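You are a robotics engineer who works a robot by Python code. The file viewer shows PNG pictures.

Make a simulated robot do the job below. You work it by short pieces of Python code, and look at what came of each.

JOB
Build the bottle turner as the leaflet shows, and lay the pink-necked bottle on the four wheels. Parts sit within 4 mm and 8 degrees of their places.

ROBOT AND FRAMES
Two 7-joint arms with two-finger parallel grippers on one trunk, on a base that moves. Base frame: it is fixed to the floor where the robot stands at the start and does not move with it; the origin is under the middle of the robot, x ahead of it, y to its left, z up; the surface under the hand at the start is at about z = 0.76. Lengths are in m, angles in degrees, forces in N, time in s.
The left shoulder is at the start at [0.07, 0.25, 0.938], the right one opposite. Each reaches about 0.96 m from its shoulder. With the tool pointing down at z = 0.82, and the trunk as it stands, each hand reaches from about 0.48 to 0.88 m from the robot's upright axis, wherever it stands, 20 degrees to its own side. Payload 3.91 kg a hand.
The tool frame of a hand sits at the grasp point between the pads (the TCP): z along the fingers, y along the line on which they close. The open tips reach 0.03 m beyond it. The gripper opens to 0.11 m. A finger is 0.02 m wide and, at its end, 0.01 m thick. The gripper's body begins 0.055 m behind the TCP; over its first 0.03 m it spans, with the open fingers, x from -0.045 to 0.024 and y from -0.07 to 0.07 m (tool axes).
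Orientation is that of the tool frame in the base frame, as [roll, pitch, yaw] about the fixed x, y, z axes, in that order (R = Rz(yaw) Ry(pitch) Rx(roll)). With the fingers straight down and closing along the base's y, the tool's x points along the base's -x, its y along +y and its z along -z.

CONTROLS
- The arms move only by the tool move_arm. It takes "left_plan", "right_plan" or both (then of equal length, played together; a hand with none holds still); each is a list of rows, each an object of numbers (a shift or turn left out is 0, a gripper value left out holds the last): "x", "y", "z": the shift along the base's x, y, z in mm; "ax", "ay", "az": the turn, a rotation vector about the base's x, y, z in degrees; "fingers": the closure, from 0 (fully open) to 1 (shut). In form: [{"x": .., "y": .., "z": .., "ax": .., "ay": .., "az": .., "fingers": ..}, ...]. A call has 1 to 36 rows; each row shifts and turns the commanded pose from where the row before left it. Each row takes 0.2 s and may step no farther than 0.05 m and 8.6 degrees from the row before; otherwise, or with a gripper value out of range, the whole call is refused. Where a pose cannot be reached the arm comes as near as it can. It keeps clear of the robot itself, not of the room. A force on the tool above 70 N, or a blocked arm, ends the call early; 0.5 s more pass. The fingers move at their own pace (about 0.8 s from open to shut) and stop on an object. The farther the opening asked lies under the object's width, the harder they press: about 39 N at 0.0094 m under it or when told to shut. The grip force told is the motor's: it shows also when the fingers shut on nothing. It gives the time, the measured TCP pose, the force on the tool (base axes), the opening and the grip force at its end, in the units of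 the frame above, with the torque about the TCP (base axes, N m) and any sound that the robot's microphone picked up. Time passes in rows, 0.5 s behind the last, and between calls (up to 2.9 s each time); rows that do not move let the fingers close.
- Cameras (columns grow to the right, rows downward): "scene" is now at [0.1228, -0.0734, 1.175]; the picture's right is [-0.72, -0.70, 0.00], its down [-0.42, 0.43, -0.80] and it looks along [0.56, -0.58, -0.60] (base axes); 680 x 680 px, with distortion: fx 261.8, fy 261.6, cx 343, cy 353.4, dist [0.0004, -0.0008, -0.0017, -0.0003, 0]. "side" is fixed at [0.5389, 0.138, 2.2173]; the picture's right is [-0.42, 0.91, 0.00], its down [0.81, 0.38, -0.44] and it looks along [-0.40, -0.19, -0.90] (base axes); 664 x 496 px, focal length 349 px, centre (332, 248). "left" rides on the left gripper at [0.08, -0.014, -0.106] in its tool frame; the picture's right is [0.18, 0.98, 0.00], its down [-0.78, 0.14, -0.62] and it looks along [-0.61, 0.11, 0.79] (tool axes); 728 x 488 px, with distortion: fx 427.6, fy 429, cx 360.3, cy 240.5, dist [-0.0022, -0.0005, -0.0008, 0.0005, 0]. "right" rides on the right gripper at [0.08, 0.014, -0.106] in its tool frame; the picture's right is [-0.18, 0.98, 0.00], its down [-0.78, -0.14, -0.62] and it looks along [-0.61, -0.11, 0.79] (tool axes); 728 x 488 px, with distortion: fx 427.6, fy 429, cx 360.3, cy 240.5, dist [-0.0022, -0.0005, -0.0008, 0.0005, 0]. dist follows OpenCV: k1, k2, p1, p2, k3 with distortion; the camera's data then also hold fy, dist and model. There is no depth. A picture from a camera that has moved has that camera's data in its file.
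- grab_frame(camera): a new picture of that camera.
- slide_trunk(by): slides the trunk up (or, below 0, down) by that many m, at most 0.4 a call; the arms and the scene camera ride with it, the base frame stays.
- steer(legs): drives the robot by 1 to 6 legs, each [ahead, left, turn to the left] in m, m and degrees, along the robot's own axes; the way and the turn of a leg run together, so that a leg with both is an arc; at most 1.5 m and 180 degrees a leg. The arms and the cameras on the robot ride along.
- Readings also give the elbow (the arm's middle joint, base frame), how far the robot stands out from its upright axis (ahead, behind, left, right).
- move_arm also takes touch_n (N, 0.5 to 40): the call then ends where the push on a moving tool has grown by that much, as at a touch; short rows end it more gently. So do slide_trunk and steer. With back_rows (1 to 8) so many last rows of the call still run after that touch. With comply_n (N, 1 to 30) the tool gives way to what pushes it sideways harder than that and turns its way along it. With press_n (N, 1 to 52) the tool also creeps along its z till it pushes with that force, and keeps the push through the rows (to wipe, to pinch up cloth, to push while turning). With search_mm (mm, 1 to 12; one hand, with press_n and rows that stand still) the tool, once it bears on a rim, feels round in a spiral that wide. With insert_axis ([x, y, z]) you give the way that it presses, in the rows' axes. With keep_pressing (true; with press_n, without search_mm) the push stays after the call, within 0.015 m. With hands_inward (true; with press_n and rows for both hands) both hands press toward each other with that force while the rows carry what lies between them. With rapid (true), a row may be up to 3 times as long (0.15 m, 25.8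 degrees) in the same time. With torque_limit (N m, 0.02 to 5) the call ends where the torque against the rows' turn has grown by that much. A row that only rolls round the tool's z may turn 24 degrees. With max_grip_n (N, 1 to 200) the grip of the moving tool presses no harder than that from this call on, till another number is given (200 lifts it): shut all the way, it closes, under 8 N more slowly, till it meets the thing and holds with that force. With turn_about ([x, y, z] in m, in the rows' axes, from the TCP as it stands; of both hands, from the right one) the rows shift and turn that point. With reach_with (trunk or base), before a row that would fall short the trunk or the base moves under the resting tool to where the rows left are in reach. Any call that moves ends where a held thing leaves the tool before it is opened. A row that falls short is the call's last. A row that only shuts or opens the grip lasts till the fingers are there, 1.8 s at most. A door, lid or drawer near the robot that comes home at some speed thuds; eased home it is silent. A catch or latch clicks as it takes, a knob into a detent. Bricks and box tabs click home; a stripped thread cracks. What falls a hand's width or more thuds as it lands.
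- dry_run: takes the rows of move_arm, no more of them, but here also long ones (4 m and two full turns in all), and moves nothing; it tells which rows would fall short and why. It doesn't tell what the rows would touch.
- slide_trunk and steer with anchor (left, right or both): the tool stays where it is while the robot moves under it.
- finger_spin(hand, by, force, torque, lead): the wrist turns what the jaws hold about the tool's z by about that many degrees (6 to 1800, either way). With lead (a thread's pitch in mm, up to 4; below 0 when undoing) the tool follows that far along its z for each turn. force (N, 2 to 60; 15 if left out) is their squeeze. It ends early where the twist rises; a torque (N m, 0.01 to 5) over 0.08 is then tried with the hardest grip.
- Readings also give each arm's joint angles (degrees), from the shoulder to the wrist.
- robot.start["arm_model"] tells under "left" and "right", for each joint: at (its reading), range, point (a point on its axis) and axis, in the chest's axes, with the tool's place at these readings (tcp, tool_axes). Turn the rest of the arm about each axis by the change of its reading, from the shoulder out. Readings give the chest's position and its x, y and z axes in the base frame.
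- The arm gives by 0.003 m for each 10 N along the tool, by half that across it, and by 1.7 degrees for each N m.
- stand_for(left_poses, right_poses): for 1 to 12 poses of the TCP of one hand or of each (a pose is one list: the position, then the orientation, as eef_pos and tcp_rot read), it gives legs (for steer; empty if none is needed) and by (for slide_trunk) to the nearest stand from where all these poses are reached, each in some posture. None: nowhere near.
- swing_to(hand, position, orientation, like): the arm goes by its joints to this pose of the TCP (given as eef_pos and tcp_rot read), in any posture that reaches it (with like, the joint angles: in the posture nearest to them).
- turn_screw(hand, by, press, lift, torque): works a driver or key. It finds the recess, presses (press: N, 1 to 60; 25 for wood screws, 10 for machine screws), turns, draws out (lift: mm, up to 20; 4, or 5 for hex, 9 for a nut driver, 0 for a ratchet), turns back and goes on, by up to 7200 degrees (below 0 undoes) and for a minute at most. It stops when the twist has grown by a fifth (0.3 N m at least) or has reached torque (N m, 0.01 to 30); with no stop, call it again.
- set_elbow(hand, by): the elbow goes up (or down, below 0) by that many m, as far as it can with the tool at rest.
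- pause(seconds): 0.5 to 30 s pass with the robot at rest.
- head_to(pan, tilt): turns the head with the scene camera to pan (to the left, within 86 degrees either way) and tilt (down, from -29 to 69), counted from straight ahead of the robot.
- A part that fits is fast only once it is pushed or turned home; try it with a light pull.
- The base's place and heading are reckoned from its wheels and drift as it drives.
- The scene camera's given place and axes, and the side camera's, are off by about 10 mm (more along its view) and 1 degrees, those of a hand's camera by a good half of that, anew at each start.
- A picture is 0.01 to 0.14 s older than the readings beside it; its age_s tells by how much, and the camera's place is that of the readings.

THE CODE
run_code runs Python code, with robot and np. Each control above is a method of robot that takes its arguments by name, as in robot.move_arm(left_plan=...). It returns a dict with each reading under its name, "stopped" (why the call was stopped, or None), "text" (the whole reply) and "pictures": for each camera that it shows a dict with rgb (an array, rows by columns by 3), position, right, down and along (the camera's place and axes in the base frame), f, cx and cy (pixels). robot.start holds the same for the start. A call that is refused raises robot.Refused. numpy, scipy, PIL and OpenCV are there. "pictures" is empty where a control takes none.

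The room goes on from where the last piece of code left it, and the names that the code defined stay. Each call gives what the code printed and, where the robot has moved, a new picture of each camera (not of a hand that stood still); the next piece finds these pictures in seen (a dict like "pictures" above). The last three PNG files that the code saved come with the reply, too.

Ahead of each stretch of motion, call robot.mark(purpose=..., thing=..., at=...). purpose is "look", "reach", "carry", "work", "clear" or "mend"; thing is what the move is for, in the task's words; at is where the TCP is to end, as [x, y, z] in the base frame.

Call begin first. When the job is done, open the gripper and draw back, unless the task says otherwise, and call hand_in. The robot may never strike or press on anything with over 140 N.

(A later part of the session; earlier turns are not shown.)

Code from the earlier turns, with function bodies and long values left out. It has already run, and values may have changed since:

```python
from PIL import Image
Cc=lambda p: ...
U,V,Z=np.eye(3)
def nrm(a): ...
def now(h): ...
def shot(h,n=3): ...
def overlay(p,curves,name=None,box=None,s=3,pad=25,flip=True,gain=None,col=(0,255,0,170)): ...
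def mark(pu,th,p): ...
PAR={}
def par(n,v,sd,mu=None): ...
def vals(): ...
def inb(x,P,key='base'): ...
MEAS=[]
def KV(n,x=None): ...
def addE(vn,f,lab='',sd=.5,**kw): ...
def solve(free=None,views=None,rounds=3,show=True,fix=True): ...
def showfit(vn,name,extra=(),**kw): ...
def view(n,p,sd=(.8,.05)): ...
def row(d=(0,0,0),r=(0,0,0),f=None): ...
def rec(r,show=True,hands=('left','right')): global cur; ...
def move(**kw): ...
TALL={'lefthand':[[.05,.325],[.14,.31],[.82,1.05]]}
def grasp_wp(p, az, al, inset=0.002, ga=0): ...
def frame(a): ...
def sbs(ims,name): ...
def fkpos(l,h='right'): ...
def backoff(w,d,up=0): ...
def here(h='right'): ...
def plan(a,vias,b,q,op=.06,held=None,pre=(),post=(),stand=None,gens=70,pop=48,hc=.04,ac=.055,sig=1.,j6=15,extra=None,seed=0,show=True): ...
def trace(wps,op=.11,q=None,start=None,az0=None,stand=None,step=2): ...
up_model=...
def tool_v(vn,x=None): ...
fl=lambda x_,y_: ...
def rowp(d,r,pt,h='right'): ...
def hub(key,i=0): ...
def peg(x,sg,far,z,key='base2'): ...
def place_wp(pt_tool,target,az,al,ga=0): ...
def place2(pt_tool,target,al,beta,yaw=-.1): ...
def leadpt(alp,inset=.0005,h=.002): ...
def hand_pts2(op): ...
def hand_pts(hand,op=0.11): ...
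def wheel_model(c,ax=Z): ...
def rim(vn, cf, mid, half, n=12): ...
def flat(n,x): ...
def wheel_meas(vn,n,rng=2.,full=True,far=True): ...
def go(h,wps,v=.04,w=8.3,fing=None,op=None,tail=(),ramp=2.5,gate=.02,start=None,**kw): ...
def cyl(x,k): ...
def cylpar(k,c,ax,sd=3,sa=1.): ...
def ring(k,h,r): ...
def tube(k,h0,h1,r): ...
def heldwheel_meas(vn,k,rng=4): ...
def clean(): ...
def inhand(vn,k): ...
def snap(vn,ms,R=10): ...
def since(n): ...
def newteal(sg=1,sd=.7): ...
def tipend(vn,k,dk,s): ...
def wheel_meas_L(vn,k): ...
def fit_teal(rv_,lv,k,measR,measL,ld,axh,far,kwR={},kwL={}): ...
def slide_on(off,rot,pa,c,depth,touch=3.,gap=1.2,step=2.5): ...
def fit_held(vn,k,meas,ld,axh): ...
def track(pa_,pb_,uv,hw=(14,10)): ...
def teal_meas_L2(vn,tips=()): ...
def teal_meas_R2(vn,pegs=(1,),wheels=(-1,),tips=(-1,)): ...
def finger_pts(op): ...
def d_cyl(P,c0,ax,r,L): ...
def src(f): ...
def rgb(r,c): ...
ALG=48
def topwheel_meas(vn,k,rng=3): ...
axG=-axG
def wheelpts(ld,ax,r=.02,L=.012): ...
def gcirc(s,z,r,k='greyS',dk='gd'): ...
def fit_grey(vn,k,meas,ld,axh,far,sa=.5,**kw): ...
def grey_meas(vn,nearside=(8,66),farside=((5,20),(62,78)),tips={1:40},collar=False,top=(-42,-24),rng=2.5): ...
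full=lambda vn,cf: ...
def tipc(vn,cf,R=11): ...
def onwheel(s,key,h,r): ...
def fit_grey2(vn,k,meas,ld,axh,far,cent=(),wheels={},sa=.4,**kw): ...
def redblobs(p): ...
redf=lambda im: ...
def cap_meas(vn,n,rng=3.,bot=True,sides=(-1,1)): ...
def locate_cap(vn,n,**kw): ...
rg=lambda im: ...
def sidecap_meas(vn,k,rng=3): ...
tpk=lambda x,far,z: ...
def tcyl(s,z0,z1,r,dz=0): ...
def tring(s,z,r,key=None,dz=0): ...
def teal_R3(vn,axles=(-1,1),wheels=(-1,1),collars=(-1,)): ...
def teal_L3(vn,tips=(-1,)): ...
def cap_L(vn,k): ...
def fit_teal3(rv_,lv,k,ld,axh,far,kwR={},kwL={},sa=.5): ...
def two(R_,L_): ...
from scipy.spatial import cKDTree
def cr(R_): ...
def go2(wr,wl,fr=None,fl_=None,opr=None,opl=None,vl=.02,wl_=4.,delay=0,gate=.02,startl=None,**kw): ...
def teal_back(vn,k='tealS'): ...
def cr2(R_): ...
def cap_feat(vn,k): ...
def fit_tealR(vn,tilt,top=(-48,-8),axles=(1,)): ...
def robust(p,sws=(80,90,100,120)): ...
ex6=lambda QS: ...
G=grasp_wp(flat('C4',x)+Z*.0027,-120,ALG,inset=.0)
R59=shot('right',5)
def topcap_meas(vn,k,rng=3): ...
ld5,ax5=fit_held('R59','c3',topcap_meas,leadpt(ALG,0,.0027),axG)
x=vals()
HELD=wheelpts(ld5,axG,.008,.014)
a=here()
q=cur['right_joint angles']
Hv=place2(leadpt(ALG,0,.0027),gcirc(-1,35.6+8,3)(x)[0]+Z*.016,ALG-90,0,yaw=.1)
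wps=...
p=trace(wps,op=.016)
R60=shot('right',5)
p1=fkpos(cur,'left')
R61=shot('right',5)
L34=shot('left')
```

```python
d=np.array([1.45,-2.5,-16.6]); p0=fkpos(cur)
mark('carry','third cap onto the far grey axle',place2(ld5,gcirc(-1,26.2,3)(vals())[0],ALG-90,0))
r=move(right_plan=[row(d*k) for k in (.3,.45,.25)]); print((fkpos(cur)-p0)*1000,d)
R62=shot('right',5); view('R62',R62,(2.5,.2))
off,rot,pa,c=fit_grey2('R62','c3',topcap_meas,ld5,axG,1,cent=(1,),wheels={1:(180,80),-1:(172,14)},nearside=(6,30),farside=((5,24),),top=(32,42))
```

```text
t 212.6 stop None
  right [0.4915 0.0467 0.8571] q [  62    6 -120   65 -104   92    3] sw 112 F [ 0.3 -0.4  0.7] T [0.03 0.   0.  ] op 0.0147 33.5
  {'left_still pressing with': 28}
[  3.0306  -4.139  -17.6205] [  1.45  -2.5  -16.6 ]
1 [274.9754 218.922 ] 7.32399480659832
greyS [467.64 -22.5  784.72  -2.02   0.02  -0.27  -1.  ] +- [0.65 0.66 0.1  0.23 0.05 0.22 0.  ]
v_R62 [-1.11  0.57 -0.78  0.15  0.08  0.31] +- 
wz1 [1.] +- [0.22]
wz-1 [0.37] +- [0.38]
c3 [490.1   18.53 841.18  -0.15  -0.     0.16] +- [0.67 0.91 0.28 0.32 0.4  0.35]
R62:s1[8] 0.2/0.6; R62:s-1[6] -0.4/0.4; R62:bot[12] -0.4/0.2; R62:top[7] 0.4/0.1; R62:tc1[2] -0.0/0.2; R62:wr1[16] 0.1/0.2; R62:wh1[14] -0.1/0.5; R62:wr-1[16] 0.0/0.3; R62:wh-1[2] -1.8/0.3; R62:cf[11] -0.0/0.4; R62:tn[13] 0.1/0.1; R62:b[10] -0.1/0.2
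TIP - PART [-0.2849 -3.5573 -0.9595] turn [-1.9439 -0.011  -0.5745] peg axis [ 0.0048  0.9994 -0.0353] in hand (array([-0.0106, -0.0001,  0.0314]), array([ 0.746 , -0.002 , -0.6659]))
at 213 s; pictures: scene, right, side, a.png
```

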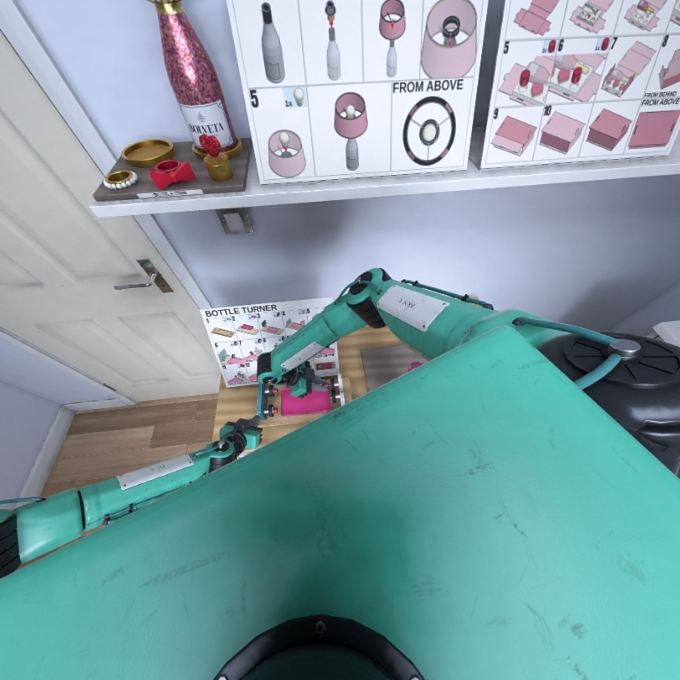

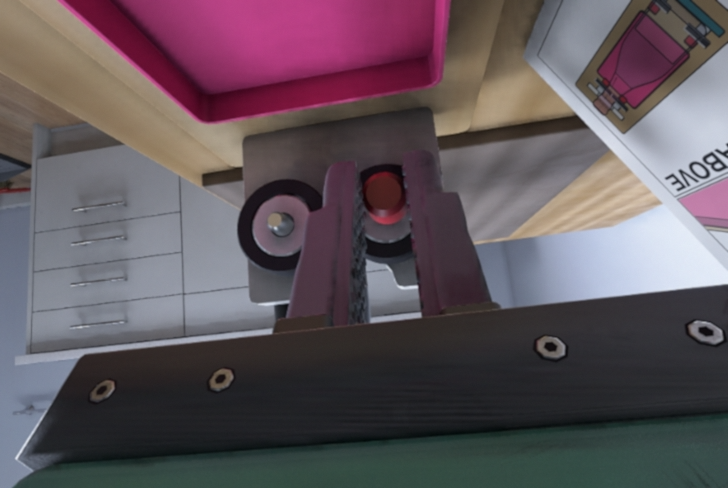

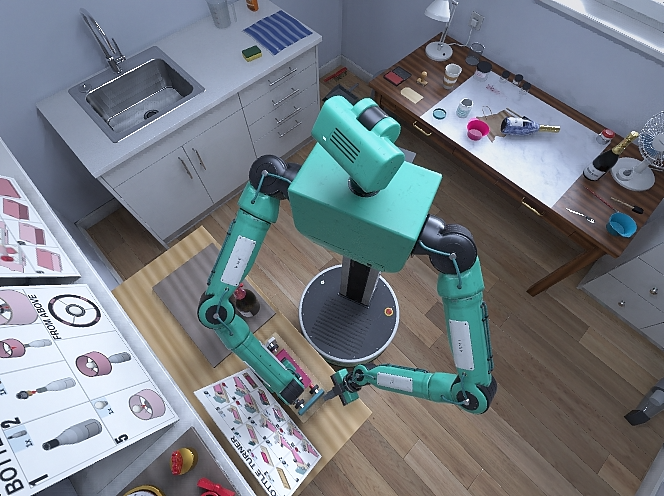

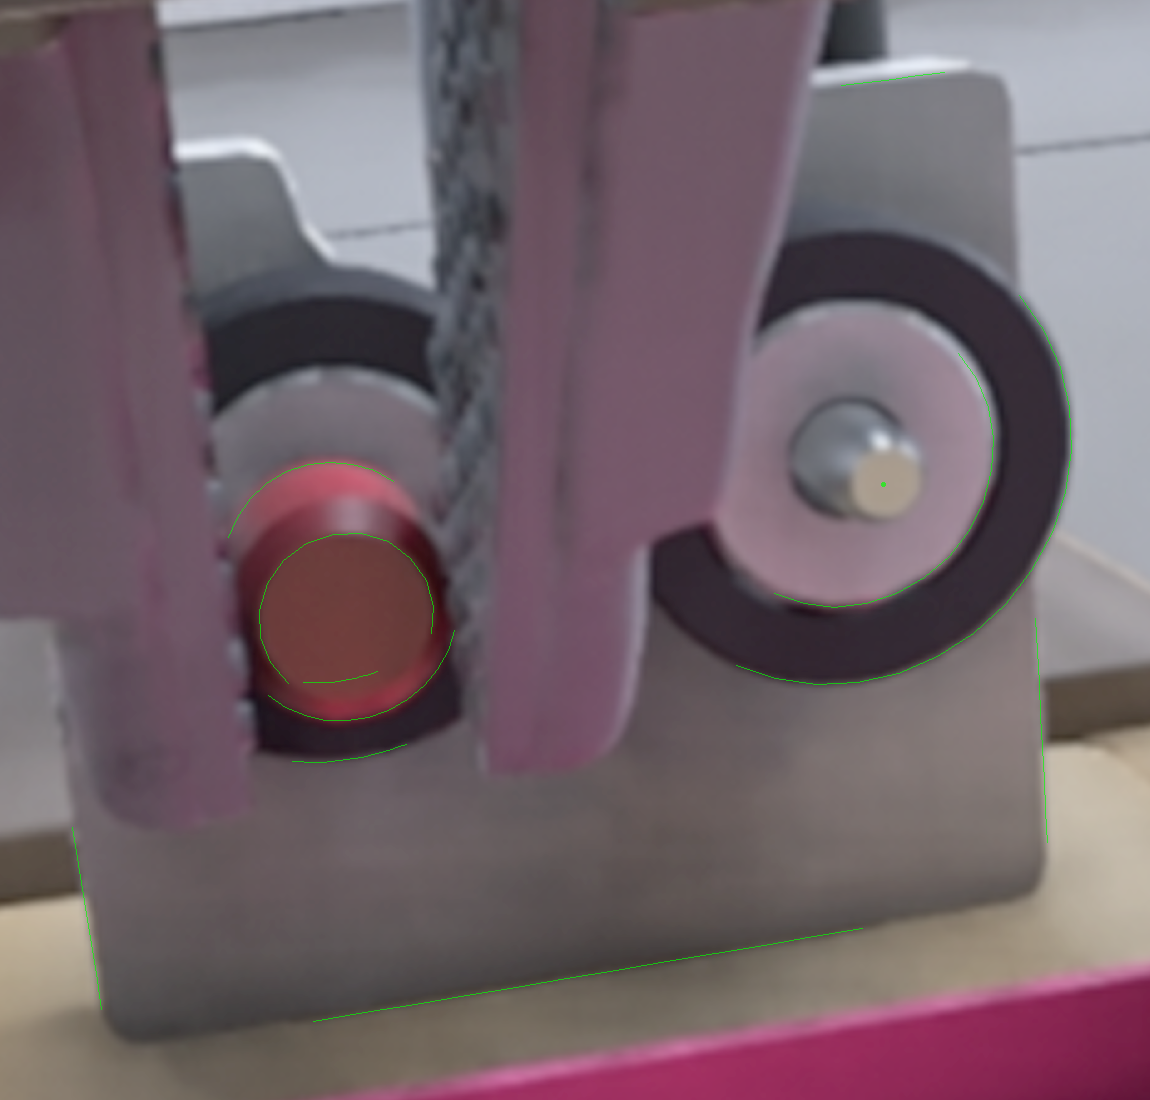

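```python
pa=nrm([0,1,-.05]); r=slide_on(np.array([-.45,-2.3,.05]),np.zeros(3),pa,c,10.0,touch=6.,gap=1.5,step=1.6)
R63=shot('right',5); view('R63',R63,(2.5,.2))
off,rot,pa,c=fit_grey2('R63','c3',topcap_meas,ld5,axG,1,cent=(1,),wheels={1:(180,80),-1:(172,14)},nearside=(6,30),farside=((5,24),),top=(32,42))
```

```text
t 215.0 stop None
  right [0.4903 0.036  0.8579] q [  62    8 -121   67 -105   92    4] sw 112 F [1.3 3.6 3. ] T [-0.04  0.02 -0.03] op 0.0147 32.5
  {'left_still pressing with': 28}
moved [-2.1891 -9.7778  1.2407] asked [ -0.45   -12.2875   0.5494]
1 [271.4513 214.7707] 7.620978384735889
greyS [467.69 -22.6  784.72  -0.09   0.03  -0.27  -1.  ] +- [0.65 0.66 0.1  0.23 0.05 0.22 0.  ]
v_R63 [ 0.07  0.61 -0.23 -0.06  0.04  0.41] +- 
wz1 [0.83] +- [0.21]
wz-1 [0.28] +- [0.39]
c3 [488.85   8.92 842.22  -0.18  -0.     0.09] +- [0.66 0.91 0.26 0.33 0.4  0.34]
R63:s1[8] 0.3/0.5; R63:s-1[6] -0.2/0.1; R63:bot[12] -0.8/0.2; R63:top[7] 0.3/0.1; R63:tc1[2] -0.1/0.2; R63:wr1[16] 0.0/0.2; R63:wh1[14] -0.2/0.5; R63:wr-1[16] 0.1/0.3; R63:wh-1[14] -0.6/0.7; R63:cf[12] 0.0/0.6; R63:tn[13] 0.1/0.2; R63:b[9] -0.0/0.2
TIP - PART [ 1.0113  4.0613 -0.7744] turn [-0.0309 -0.0008 -0.6149] peg axis [ 0.0047  1.     -0.0016] in hand (array([-0.0105, -0.0001,  0.0312]), array([ 0.7439, -0.0022, -0.6683]))
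at 215 s; pictures: scene, right, side, a.png
```

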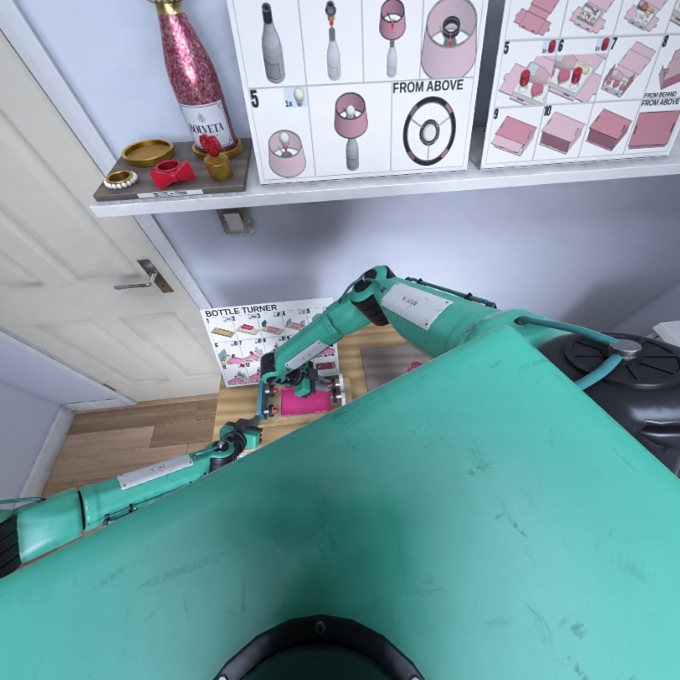

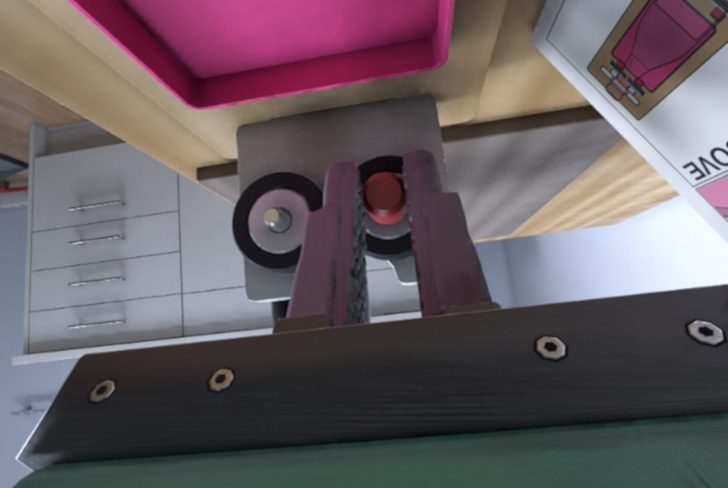

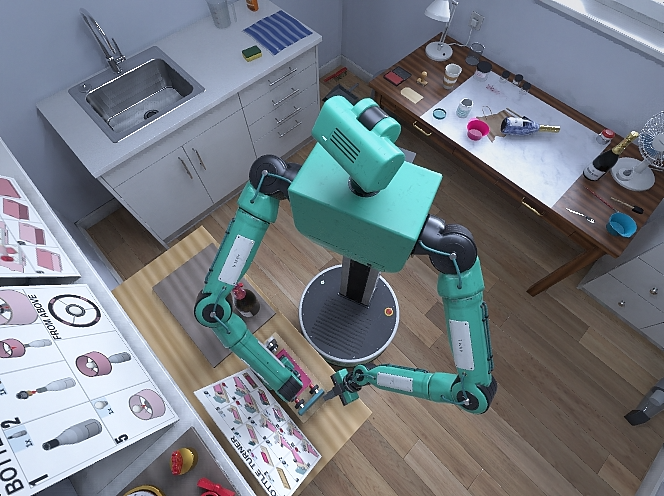

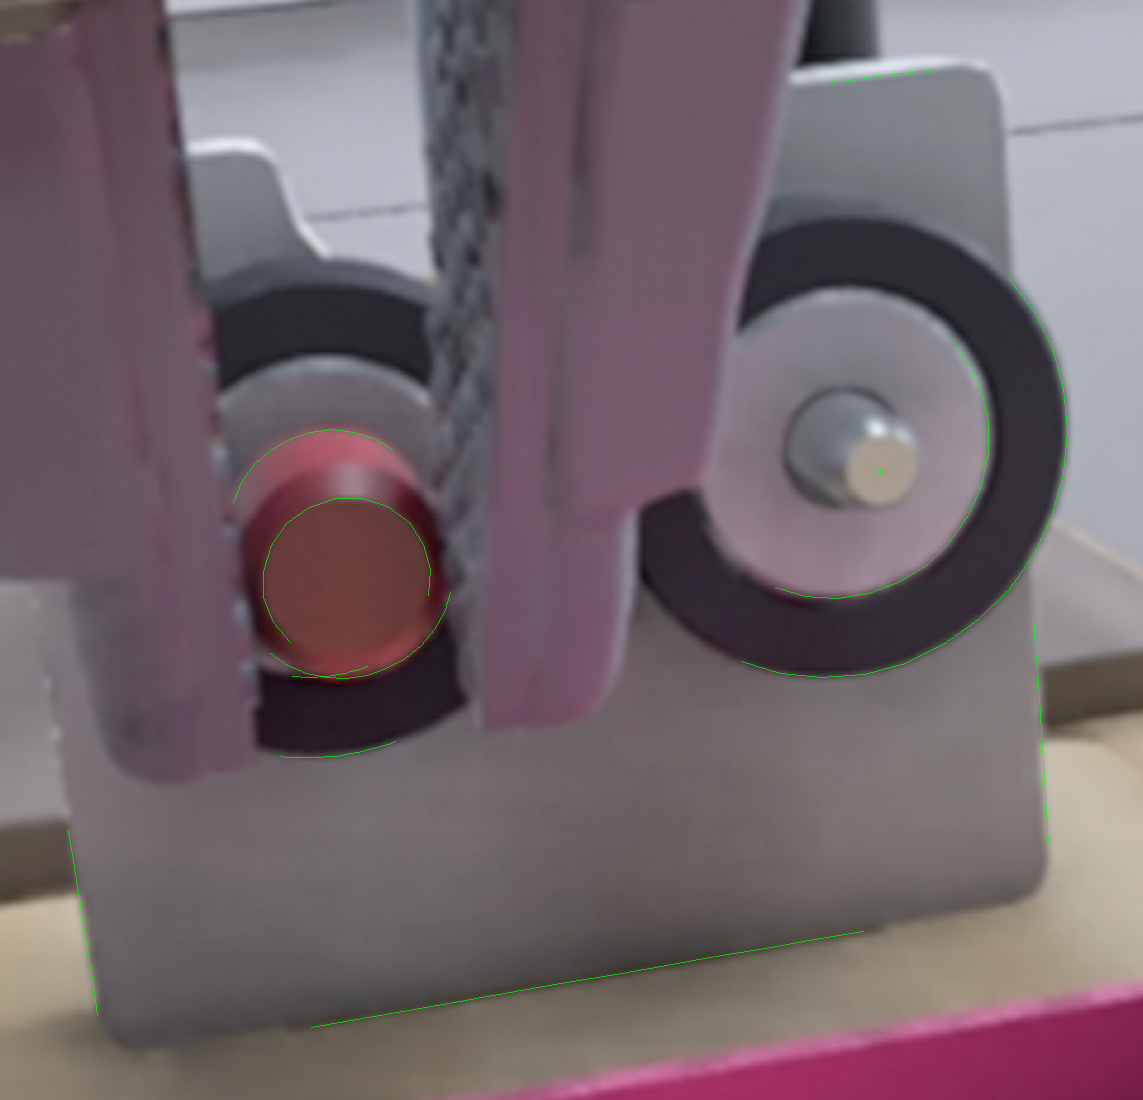

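```python
dR=np.array([.3,-12.,1.6]); rR=np.array([1.8,0,0]); n=8
mark('work','press the third cap home',now('right')[0]-V*.005)
p0=fkpos(cur); rp=rowp(dR/n,rR/n,c); r=move(right_plan=[rp]*n+[row()]*2,touch_n=24.); print((fkpos(cur)-p0)*1000,Cc(r['left_mean force']))
R64=shot('right',5); view('R64',R64,(2.5,.2)); L35=shot('left')
print([track(L34,L35,uv)[0] for uv in [(368,62),(165,140),(120,210)]])
def cg(R_): return Image.fromarray(R_['rgb']).rotate(180).crop((270,170,510,410)).resize((720,720),Image.LANCZOS)
sbs([cg(R63),cg(R64)],'a.png')
```

```text
t 217.2 stop None
  right [0.4892 0.0311 0.863 ] q [  63   10 -120   71 -105   90    5] sw 112 F [-0.4 15.5  3.2] T [ 0.21 -0.02 -0.02] op 0.0147 32.9
  {'left_still pressing with': 28, 'heard': 'snap'}
[ 0.4522 -6.3323  5.51  ] [ 0.0528 -0.9979 26.79  ]
[array([-3.6536,  0.3392]), array([-2.2508, -0.414 ]), array([-1.0056, -0.7917])]
at 217 s; pictures: scene, right, side, a.png
```

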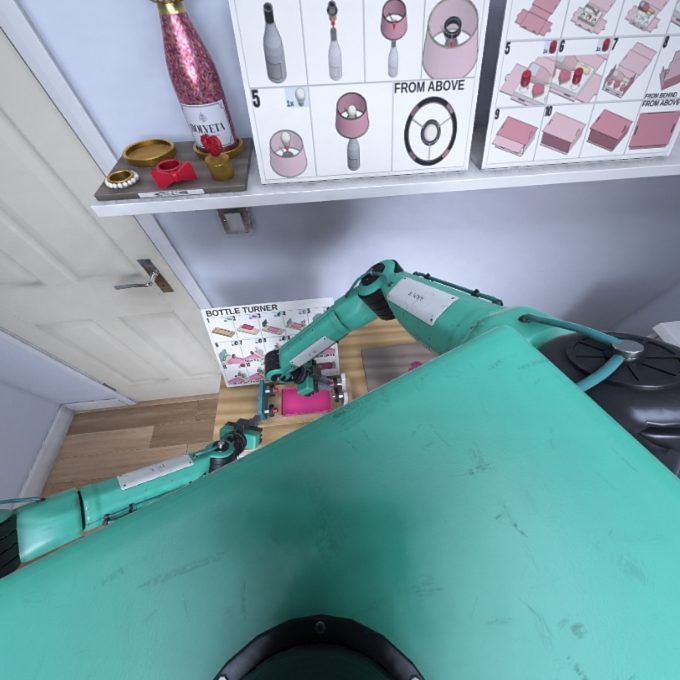

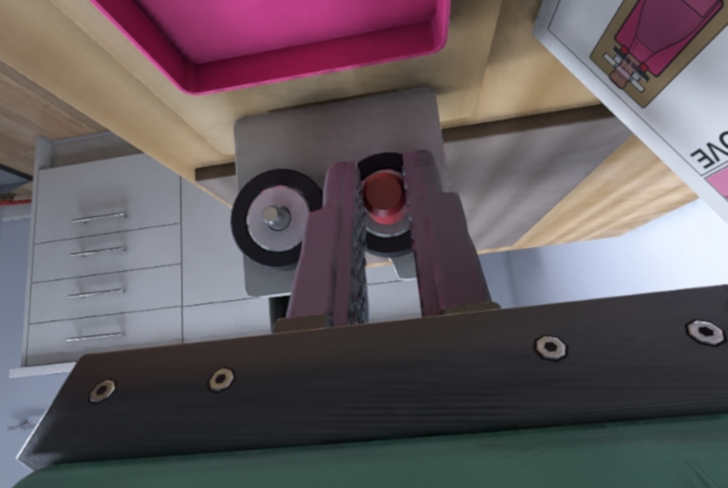

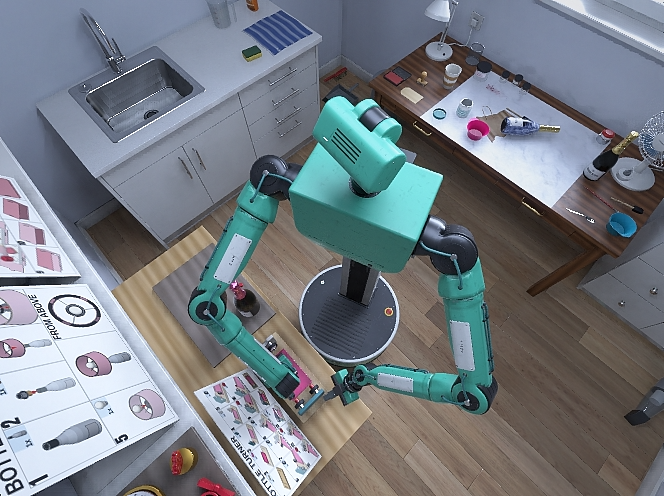

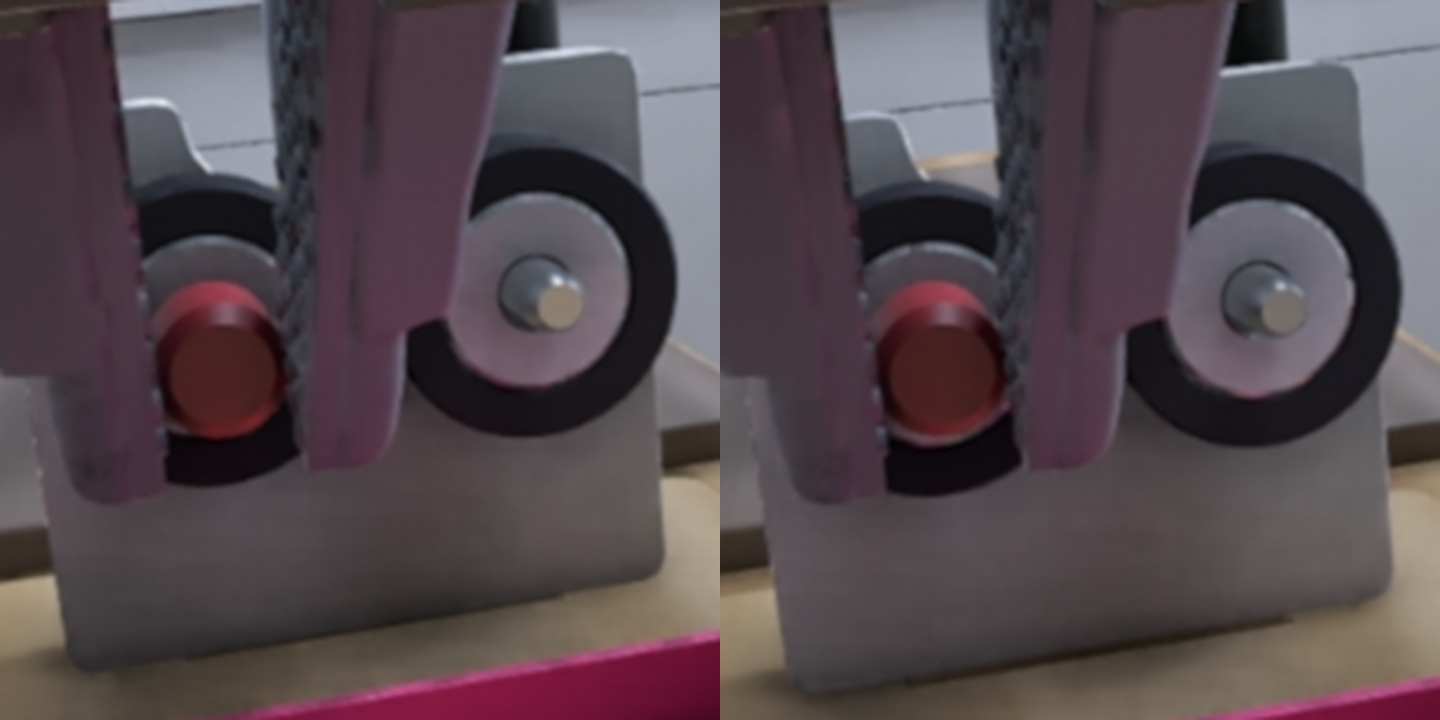

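```python
mark('work','try the third cap with a light pull',now('right')[0]+V*.004)
n=5; rp=rowp((-dR+[0,0,.6])/n,-rR/n,c+np.array([0,-.005,.003])); p0=fkpos(cur); r=move(right_plan=[rp]*n+[row([0,1.4,-.2])]*2+[row()]*2); print((fkpos(cur)-p0)*1000)
R65=shot('right',5); view('R65',R65,(2.5,.2))
off,rot,pa,c=fit_grey2('R65','c3',topcap_meas,ld5,axG,1,cent=(1,),wheels={1:(180,80),-1:(172,14)},nearside=(6,30),farside=((5,24),),top=(32,42))
HELD=None; x=vals(); a=here(); q=cur['right_joint angles']
G=grasp_wp(flat('C2',x)+Z*.0028,-80,ALG,inset=.0); H=backoff(G,.02,.03)
wps,qe=plan(a,[[.52,-.01,.93,-90,-5,0],[.56,-.18,.90,-88,25,0],[.50,-.35,.86,-82,42,0]],H,q,op=.03,pre=[a+np.r_[0,.016,.012,0,0,0]],j6=20,gens=110,ac=.06)
p=trace(wps,op=.03); robust(p)
```

```text
t 219.1 stop None
  right [0.4886 0.0368 0.859 ] q [  62    7 -121   67 -105   92    4] sw 112 F [-0.6 -0.5  1.9] T [-0.12 -0.03 -0.1 ] op 0.0147 33.0
  {'left_still pressing with': 28}
[-1.1504  5.9387 -4.8686]
1 [270.757  212.8626] 7.933001769880067
greyS [467.68 -22.84 784.72  -0.63   0.01  -0.14  -1.  ] +- [0.65 0.66 0.1  0.22 0.05 0.22 0.  ]
v_R65 [ 0.62  1.18 -0.56  0.05 -0.04  0.16] +- 
wz1 [0.99] +- [0.21]
wz-1 [0.49] +- [0.38]
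c3 [488.73  10.27 842.73  -0.05   0.     0.08] +- [0.67 0.98 0.27 0.32 0.4  0.35]
R65:s1[8] 0.4/0.5; R65:s-1[6] -0.3/0.3; R65:bot[12] -0.4/0.3; R65:top[7] 0.3/0.1; R65:tc1[2] 0.0/0.2; R65:wr1[16] 0.1/0.1; R65:wh1[14] -0.3/0.5; R65:wr-1[16] -0.1/0.4; R65:wh-1[14] 0.5/0.6; R65:cf[11] -0.3/0.9; R65:tn[13] 0.2/0.3; R65:b[9] -0.1/0.1
TIP - PART [ 1.0404  3.0567 -1.6188] turn [-0.2079 -0.0051 -0.514 ] peg axis [ 0.0025  0.9999 -0.011 ] in hand (array([-0.0092,  0.    ,  0.0295]), array([ 0.7442, -0.0024, -0.668 ]))
len 21.9 bend 0.5 bottle 0.040 leaf 0.067 {} arm [0.063 0.065 0.06 ] err 0.000 dq 9 j3min -121
   end [  10.   76.  -83.   84.   -7.   39. -156.] sw 131
   end [  13.   76.  -87.   84.   -5.   39. -157.] sw 132
   end [   7.   76.  -79.   84.   -9.   39. -155.] sw 130
cost 22.7
[[  0.488   0.053   0.869 -89.703 -42.369   0.201]
 [  0.516  -0.029   0.926 -81.085  24.312  -2.876]
 [  0.543  -0.182   0.904 -80.189  30.992  -2.296]
 [  0.5    -0.295   0.874 -79.943  34.217  -1.681]
 [  0.38   -0.349   0.843 -80.     48.      0.   ]]
r n=22   [  11   76  -84   84   -7   39 -156] sw 131 arm 0.064 hand 0.038@16 err 0.000
0 [0.49 0.05 0.87] [  62    6 -120   66 -104   93    4  112] 0.120
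2 [0.49 0.04 0.9 ] [  67   15 -117   81 -107   85    6  110] 0.081
4 [0.5  0.03 0.91] [  68   26 -115   92 -112   72    4  107] 0.068
6 [0.5  0.02 0.92] [  67   36 -113   99 -115   58   -2  105] 0.075
8 [ 0.51 -0.01  0.92] [  65   46 -110  101 -110   41  -15  104] 0.083
10 [ 0.53 -0.07  0.92] [  62   56 -110  100  -92   30  -42  106] 0.064
12 [ 0.54 -0.15  0.91] [  58   63 -107   96  -75   29  -66  107] 0.074
14 [ 0.54 -0.22  0.9 ] [  50   69 -101   91  -60   31  -88  110] 0.105
16 [ 0.5  -0.29  0.88] [  40   74  -96   88  -46   31 -107  115] 0.135
18 [ 0.45 -0.33  0.86] [  24   76  -89   86  -24   33 -134  123] 0.168
20 [ 0.39 -0.35  0.84] [  12   76  -84   84   -8   38 -154  130] 0.190
[(80, 0.034), (90, 0.051), (100, 0.059), (120, 0.049)]
at 219 s; pictures: scene, right, side, a.png
```

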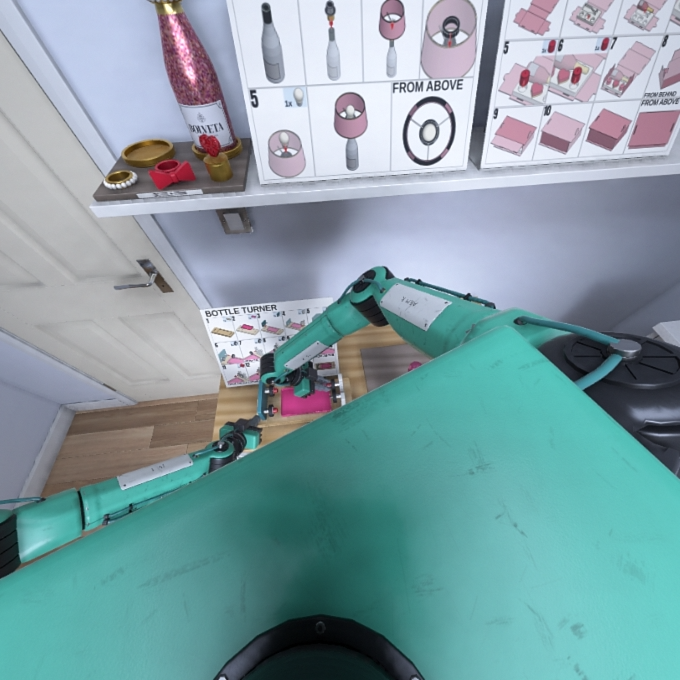

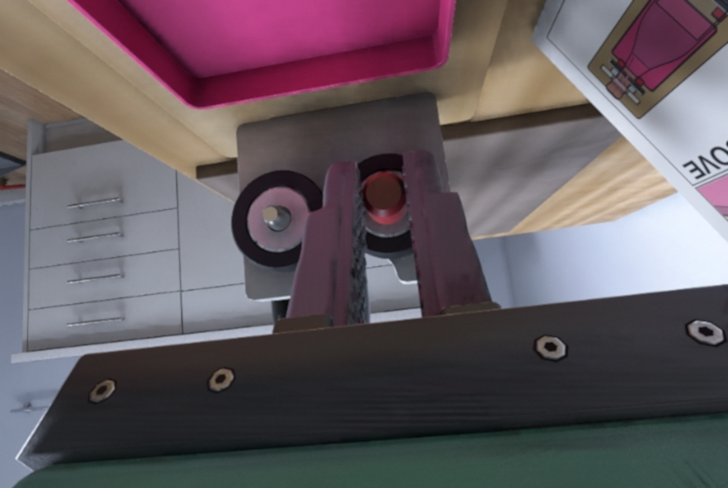

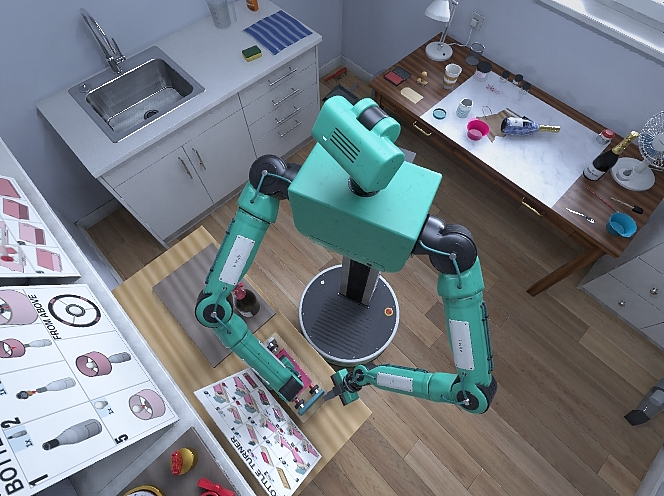

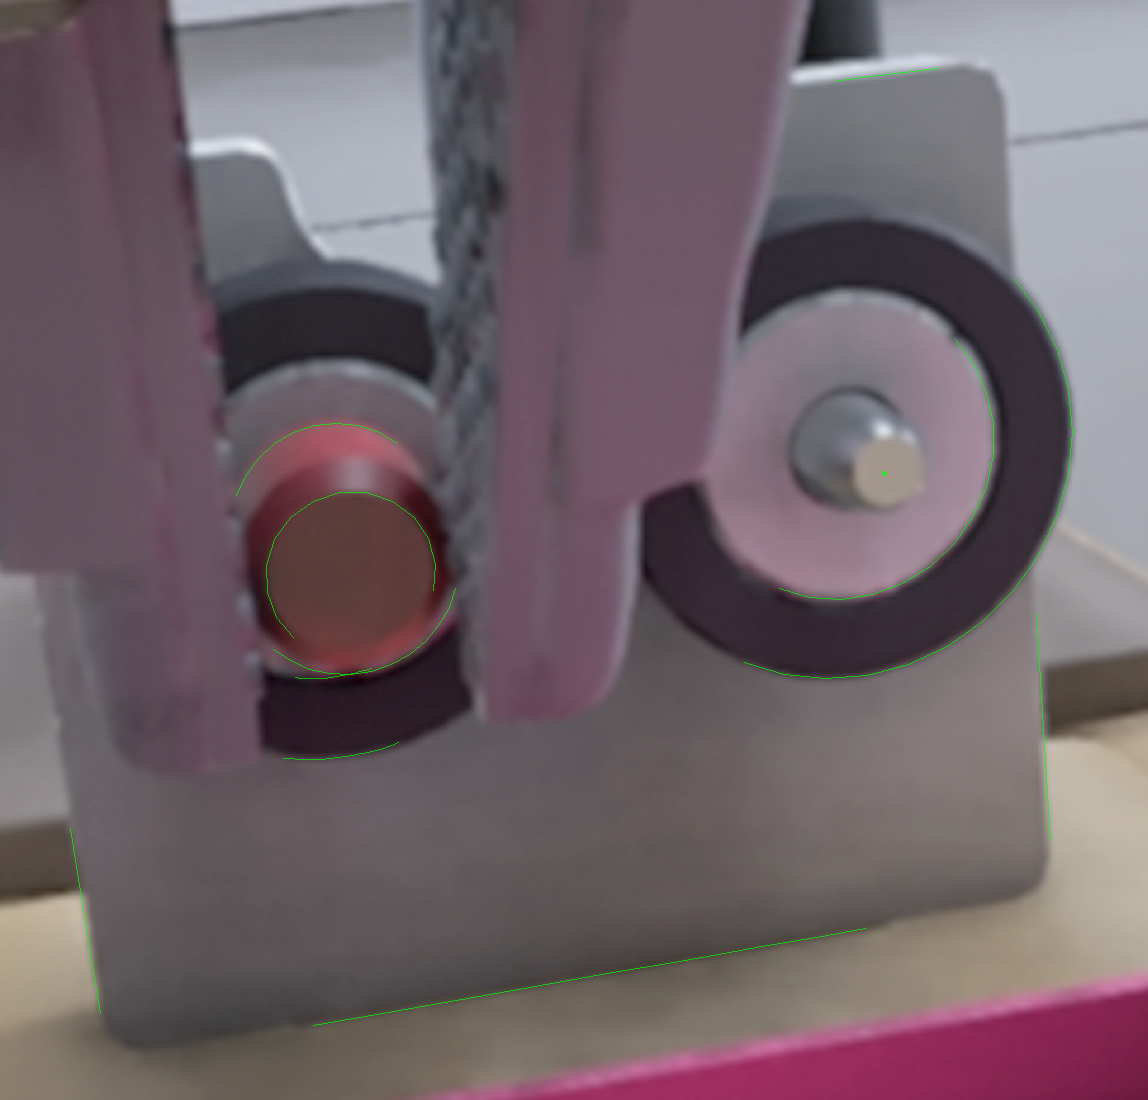

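```python
def oncap(s,key,h,r): return lambda x:(inb(x,[s*x['gd'][2]+x[key][1],x['gd'][3],x[key][0]+h],'greyS'),frame(x['greyS'])[1][:,2],r*1e-3)
def relcap(vn,tilt):
    PAR['greyS'][0][3]=tilt; clean(); newteal(-1); PAR['greyS'][2][3]=1.5; PAR['greyS'][2][2]=.5
    PAR['v_'+vn][0][:3]-=snap(vn,grey_meas(vn,tips={},nearside=(6,30),farside=((5,24),),top=(32,42)),8)
    for s in (1,-1): par('wz%d'%s,[.8],.3 if s>0 else .01)
    addE(vn,rim(vn,onwheel(1,'wz1',11.7,19.7),180,80,16),'wr',rng=2.5); addE(vn,rim(vn,onwheel(1,'wz1',11.7,12.9),180,130,20),'wh',rng=2.5)
    addE(vn,rim(vn,onwheel(-1,'wz-1',11.7,19.7),190,14,10),'wr2',rng=2.5,sd=.2); addE(vn,rim(vn,onwheel(-1,'wz-1',11.7,13.1),0,25,10),'wh2',rng=2.5,sd=.2)
    par('cz',[27,0],[5,1]); addE(vn,rim(vn,oncap(-1,'cz',0,7.9),0,40,10),'b',rng=3); addE(vn,rim(vn,oncap(-1,'cz',14.3,6),0,70,12),'tn',rng=2.5)
    solve(free=['greyS','v_'+vn,'wz1','cz'],views=[vn],rounds=5,fix=False,show=False); x=vals(); T=tool_v(vn)
    print(vn,'tilt',x['greyS'][3].round(2),'cap z',x['cz'],'tip in tool',T[1].T@(gcirc(-1,35.6,3)(x)[0]-T[0])*1000,'depth',((T[1].T@(gcirc(-1,35.6,3)(x)[0]-T[0])-ld5)@axG*1000).round(1)); return showfit(vn,None,s=3,gain=.7,pad=10)
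sbs([relcap('R63',0),relcap('R64',3.),relcap('R65',-.6)],'a.png'); print(track(R63,R65,(384,195),(16,22)),track(R63,R64,(384,195),(16,22)))
```

```text
R63 tilt 0.44 cap z [29.5981  0.4511] tip in tool [-6.9458  0.3454 28.5123] depth 5.9
R64 tilt 6.35 cap z [44.0028  0.0491] tip in tool [-6.6764 -0.0723 28.5078] depth 6.1
R65 tilt -0.54 cap z [25.5236  0.5854] tip in tool [-5.4918  0.3599 28.0691] depth 7.3
(array([-0.3684, -0.4147]), 0.9390637720404096) (array([-0.657 , -0.5861]), 0.8608727050517999)
at 219 s; pictures: none, as the robot has not moved
```

```python
clean(); par('greyS',[467.6,-22.8,784.72,-1.3,0,0,-1],[.7,.7,.1,.7,.05,.4,.001])
mark('clear','third cap',wps[0]); r=move(right_plan=[row(f=.727)])
mark('reach','fourth cap',G); r=go('right',wps,op=.03)
R66=shot('right',5); view('R66',R66,(2.5,.2)); locate_cap('R66','C2')
```

```text
t 219.7 stop None
  right [0.4885 0.0373 0.8588] q [  62    8 -121   67 -105   92    4] sw 112 F [-0.4 -0.5  1.1] T [-0.02 -0.02  0.  ] op 0.0298 0.0
  {'left_still pressing with': 28}
r n=22   [  11   76  -84   84   -7   39 -156] sw 131 arm 0.064 hand 0.038@16 err 0.000
t 225.2 stop None
  right [ 0.3788 -0.3488  0.842 ] q [   8   76  -80   84   -9   38 -154] sw 130 F [-0.6 -0.3 -0.5] T [ 0.01  0.01 -0.01] op 0.0298 0.1
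  {'left_still pressing with': 28}
  at [ 0.3774 -0.3489  0.842 ] [-79.76  47.81   0.03] off mm [-2.4  0.3 -1.2]
v_R66 [-1.99  0.99 -0.09 -0.02 -0.05 -0.  ] +- 
R66:C2tn[8] -0.0/0.2; R66:C2cf[10] -0.0/0.1; R66:C2b[7] 0.1/0.9; R66:C2s[5] -0.0/0.2; R66:C2s[5] 0.1/0.2
[ 0.3754 -0.35    0.8422] [ 0.3774 -0.3489  0.842 ] [ 0.3779 -0.3486  0.8445]
at 225 s; pictures: scene, right, side, a.png
```

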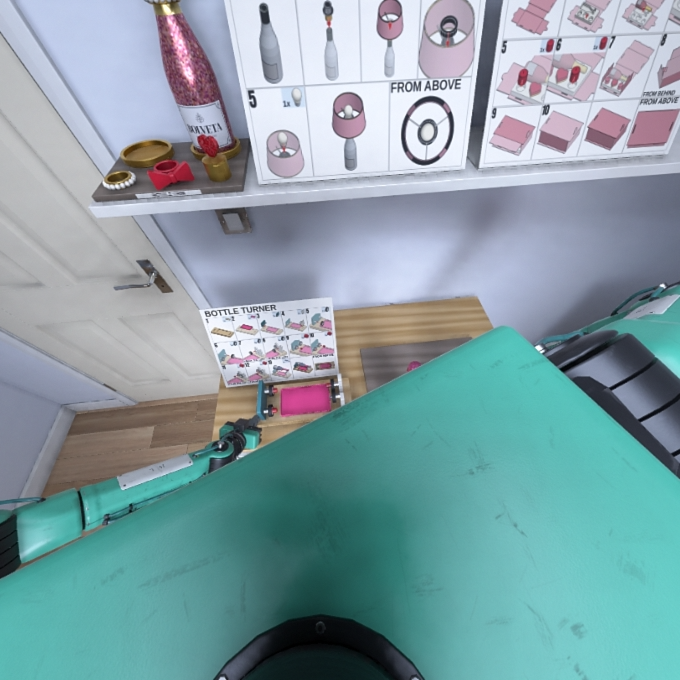

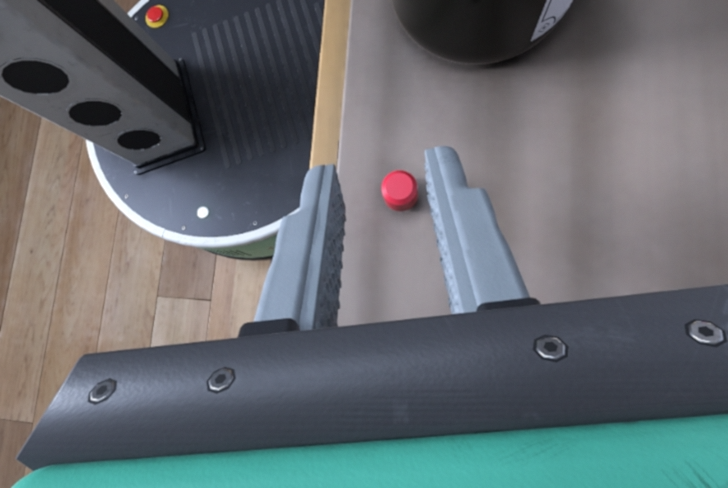

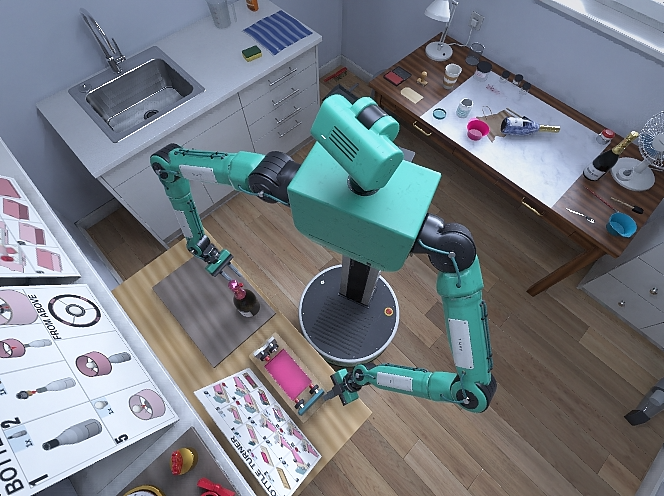

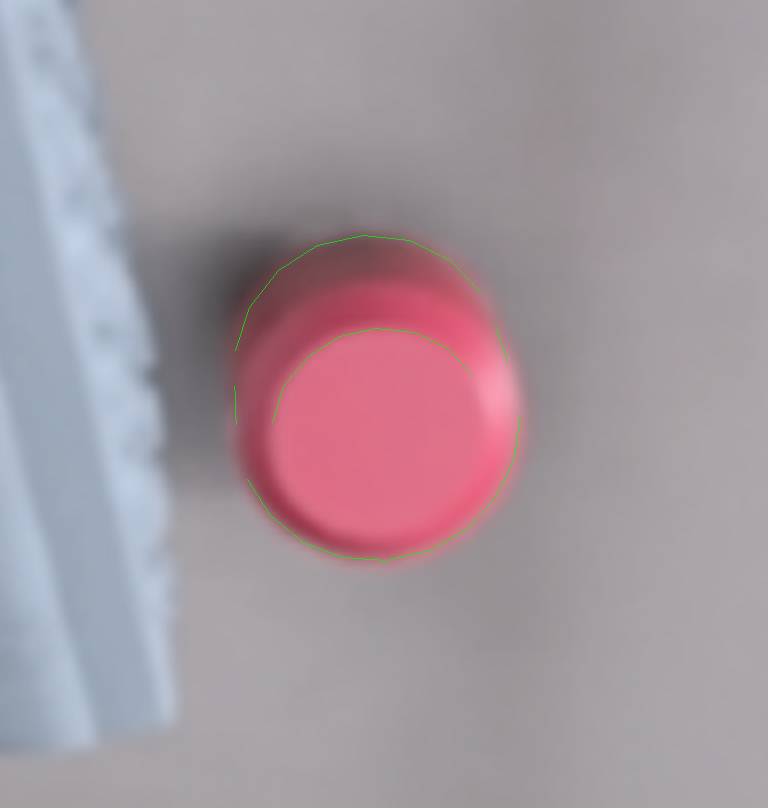

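```python
x=vals(); G=grasp_wp(flat('C2',x)+Z*.0034,-80,ALG,inset=.0)
r=go('right',[G],v=.018,start=tool_v('R66'),tail=[dict(fingers=1.0)],max_grip_n=35)
R67=shot('right',5); view('R67',R67,(2.5,.2))
ld6,ax6=fit_held('R67','c4',topcap_meas,leadpt(ALG,0,.003),axG); print(leadpt(ALG,0,.003),'corner',(np.array([-.0096,0,.0297])-ld6)@axG*1000)
showfit('R67','c.png',extra=[rim('R67',ring('c4',h,r_),0,180,30)(vals()) for h,r_ in ((0,7.9),(12.4,7.9),(14.3,6))],s=8,gain=.7)
HELD=wheelpts(ld6,axG,.008,.014); a=here(); q=cur['right_joint angles']; TALL['greyp']=[[0.426,0.510],[-0.022,0.020],[0.7,0.862]]
Hv=place2(leadpt(ALG,0,.003),gcirc(1,35.6+6.5,3)(x)[0]+Z*.017,ALG-90,0,yaw=0); print(Hv)
wps,qe=plan(a,[[.50,-.31,.86,-80,38,0],[.54,-.17,.90,-80,30,0],[.49,-.02,.93,-80,20,0]],Hv,q,op=.016,held=HELD,pre=[a+np.r_[0.002,-.004,.02,0,0,0]],j6=20,gens=120,ac=.06)
p=trace(wps,op=.016); robust(p)
PLw=hand_pts('left',0.)@now('left')[1].T+now('left')[0]; print('hands %.3f'%min(cKDTree(PLw).query(hand_pts('right',.016)@R.T+t)[0].min() for t,R in p))
```

```text
r n=5    [   8   69  -80   78   -9   39 -155] sw 127 arm 0.166 hand 0.044@4 err 0.000
t 227.2 stop None
  right [ 0.3819 -0.3334  0.8005] q [  10   69  -83   77   -8   39 -156] sw 128 F [ 0.  -0.9  2.7] T [ 0.   -0.03 -0.03] op 0.0148 33.5
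  {'left_still pressing with': 28}
  at [ 0.3822 -0.333   0.801 ] [-80.04  48.24  -0.12] off mm [5.  1.5 0.5]
c4 [ 379.15 -316.89  770.64   -0.13   -0.04    0.  ] +- [0.1  0.17 0.58 0.32 0.34 0.4 ]
R67:cf[11] 0.1/0.1; R67:tn[14] -0.1/0.2; R67:b[10] -0.0/0.7
in hand (array([-0.0117, -0.0001,  0.0324]), array([ 0.7448, -0.0003, -0.6673]))
[-0.0118  0.      0.0317] corner 3.375939261681327
[  0.4456   0.0506   0.8732 -90.     -42.       0.    ]
len 22.2 bend 0.3 bottle 0.040 leaf 0.102 {} arm [0.066 0.063 0.067] err 0.000 dq 8 j3min -118
   end [  61.    7. -118.   73. -106.   96.   10.] sw 107
   end [  57.    9. -112.   73. -111.  100.    8.] sw 101
   end [  65.    5. -125.   73. -100.   91.   11.] sw 115
cost 22.7
[[  0.384  -0.337   0.821 -80.038  48.236  -0.123]
 [  0.483  -0.306   0.875 -79.149  37.524  -2.149]
 [  0.537  -0.188   0.918 -79.101  25.899  -4.294]
 [  0.498  -0.039   0.935 -81.148  13.429  -3.754]
 [  0.446   0.051   0.873 -90.    -42.      0.   ]]
r n=20   [  61    7 -118   73 -105   95   10] sw 108 arm 0.066 hand 0.038@4 err 0.000
0 [ 0.38 -0.34  0.82] [  10   71  -83   80   -8   39 -155  128] 0.172
2 [ 0.44 -0.33  0.86] [  22   76  -87   86  -21   35 -138  123] 0.165
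4 [ 0.5  -0.29  0.89] [  39   75  -95   90  -45   33 -108  115] 0.138
6 [ 0.53 -0.22  0.91] [  52   70 -102   94  -68   34  -79  109] 0.101
8 [ 0.53 -0.15  0.92] [  61   63 -107  100  -88   36  -51  106] 0.073
10 [ 0.51 -0.07  0.93] [  64   55 -110  104 -105   41  -26  104] 0.069
12 [ 0.48 -0.01  0.93] [  66   42 -111  105 -116   57   -4  103] 0.085
14 [0.47 0.03 0.92] [  66   28 -113   98 -115   73    6  104] 0.074
16 [0.45 0.05 0.9 ] [  65   16 -116   86 -110   85   10  106] 0.090
18 [0.45 0.05 0.88] [  62    8 -118   75 -106   94   10  108] 0.119
[(80, 0.034), (90, 0.056), (100, 0.064), (120, 0.048)]
hands 0.071
at 227 s; pictures: scene, right, side, c.png
```

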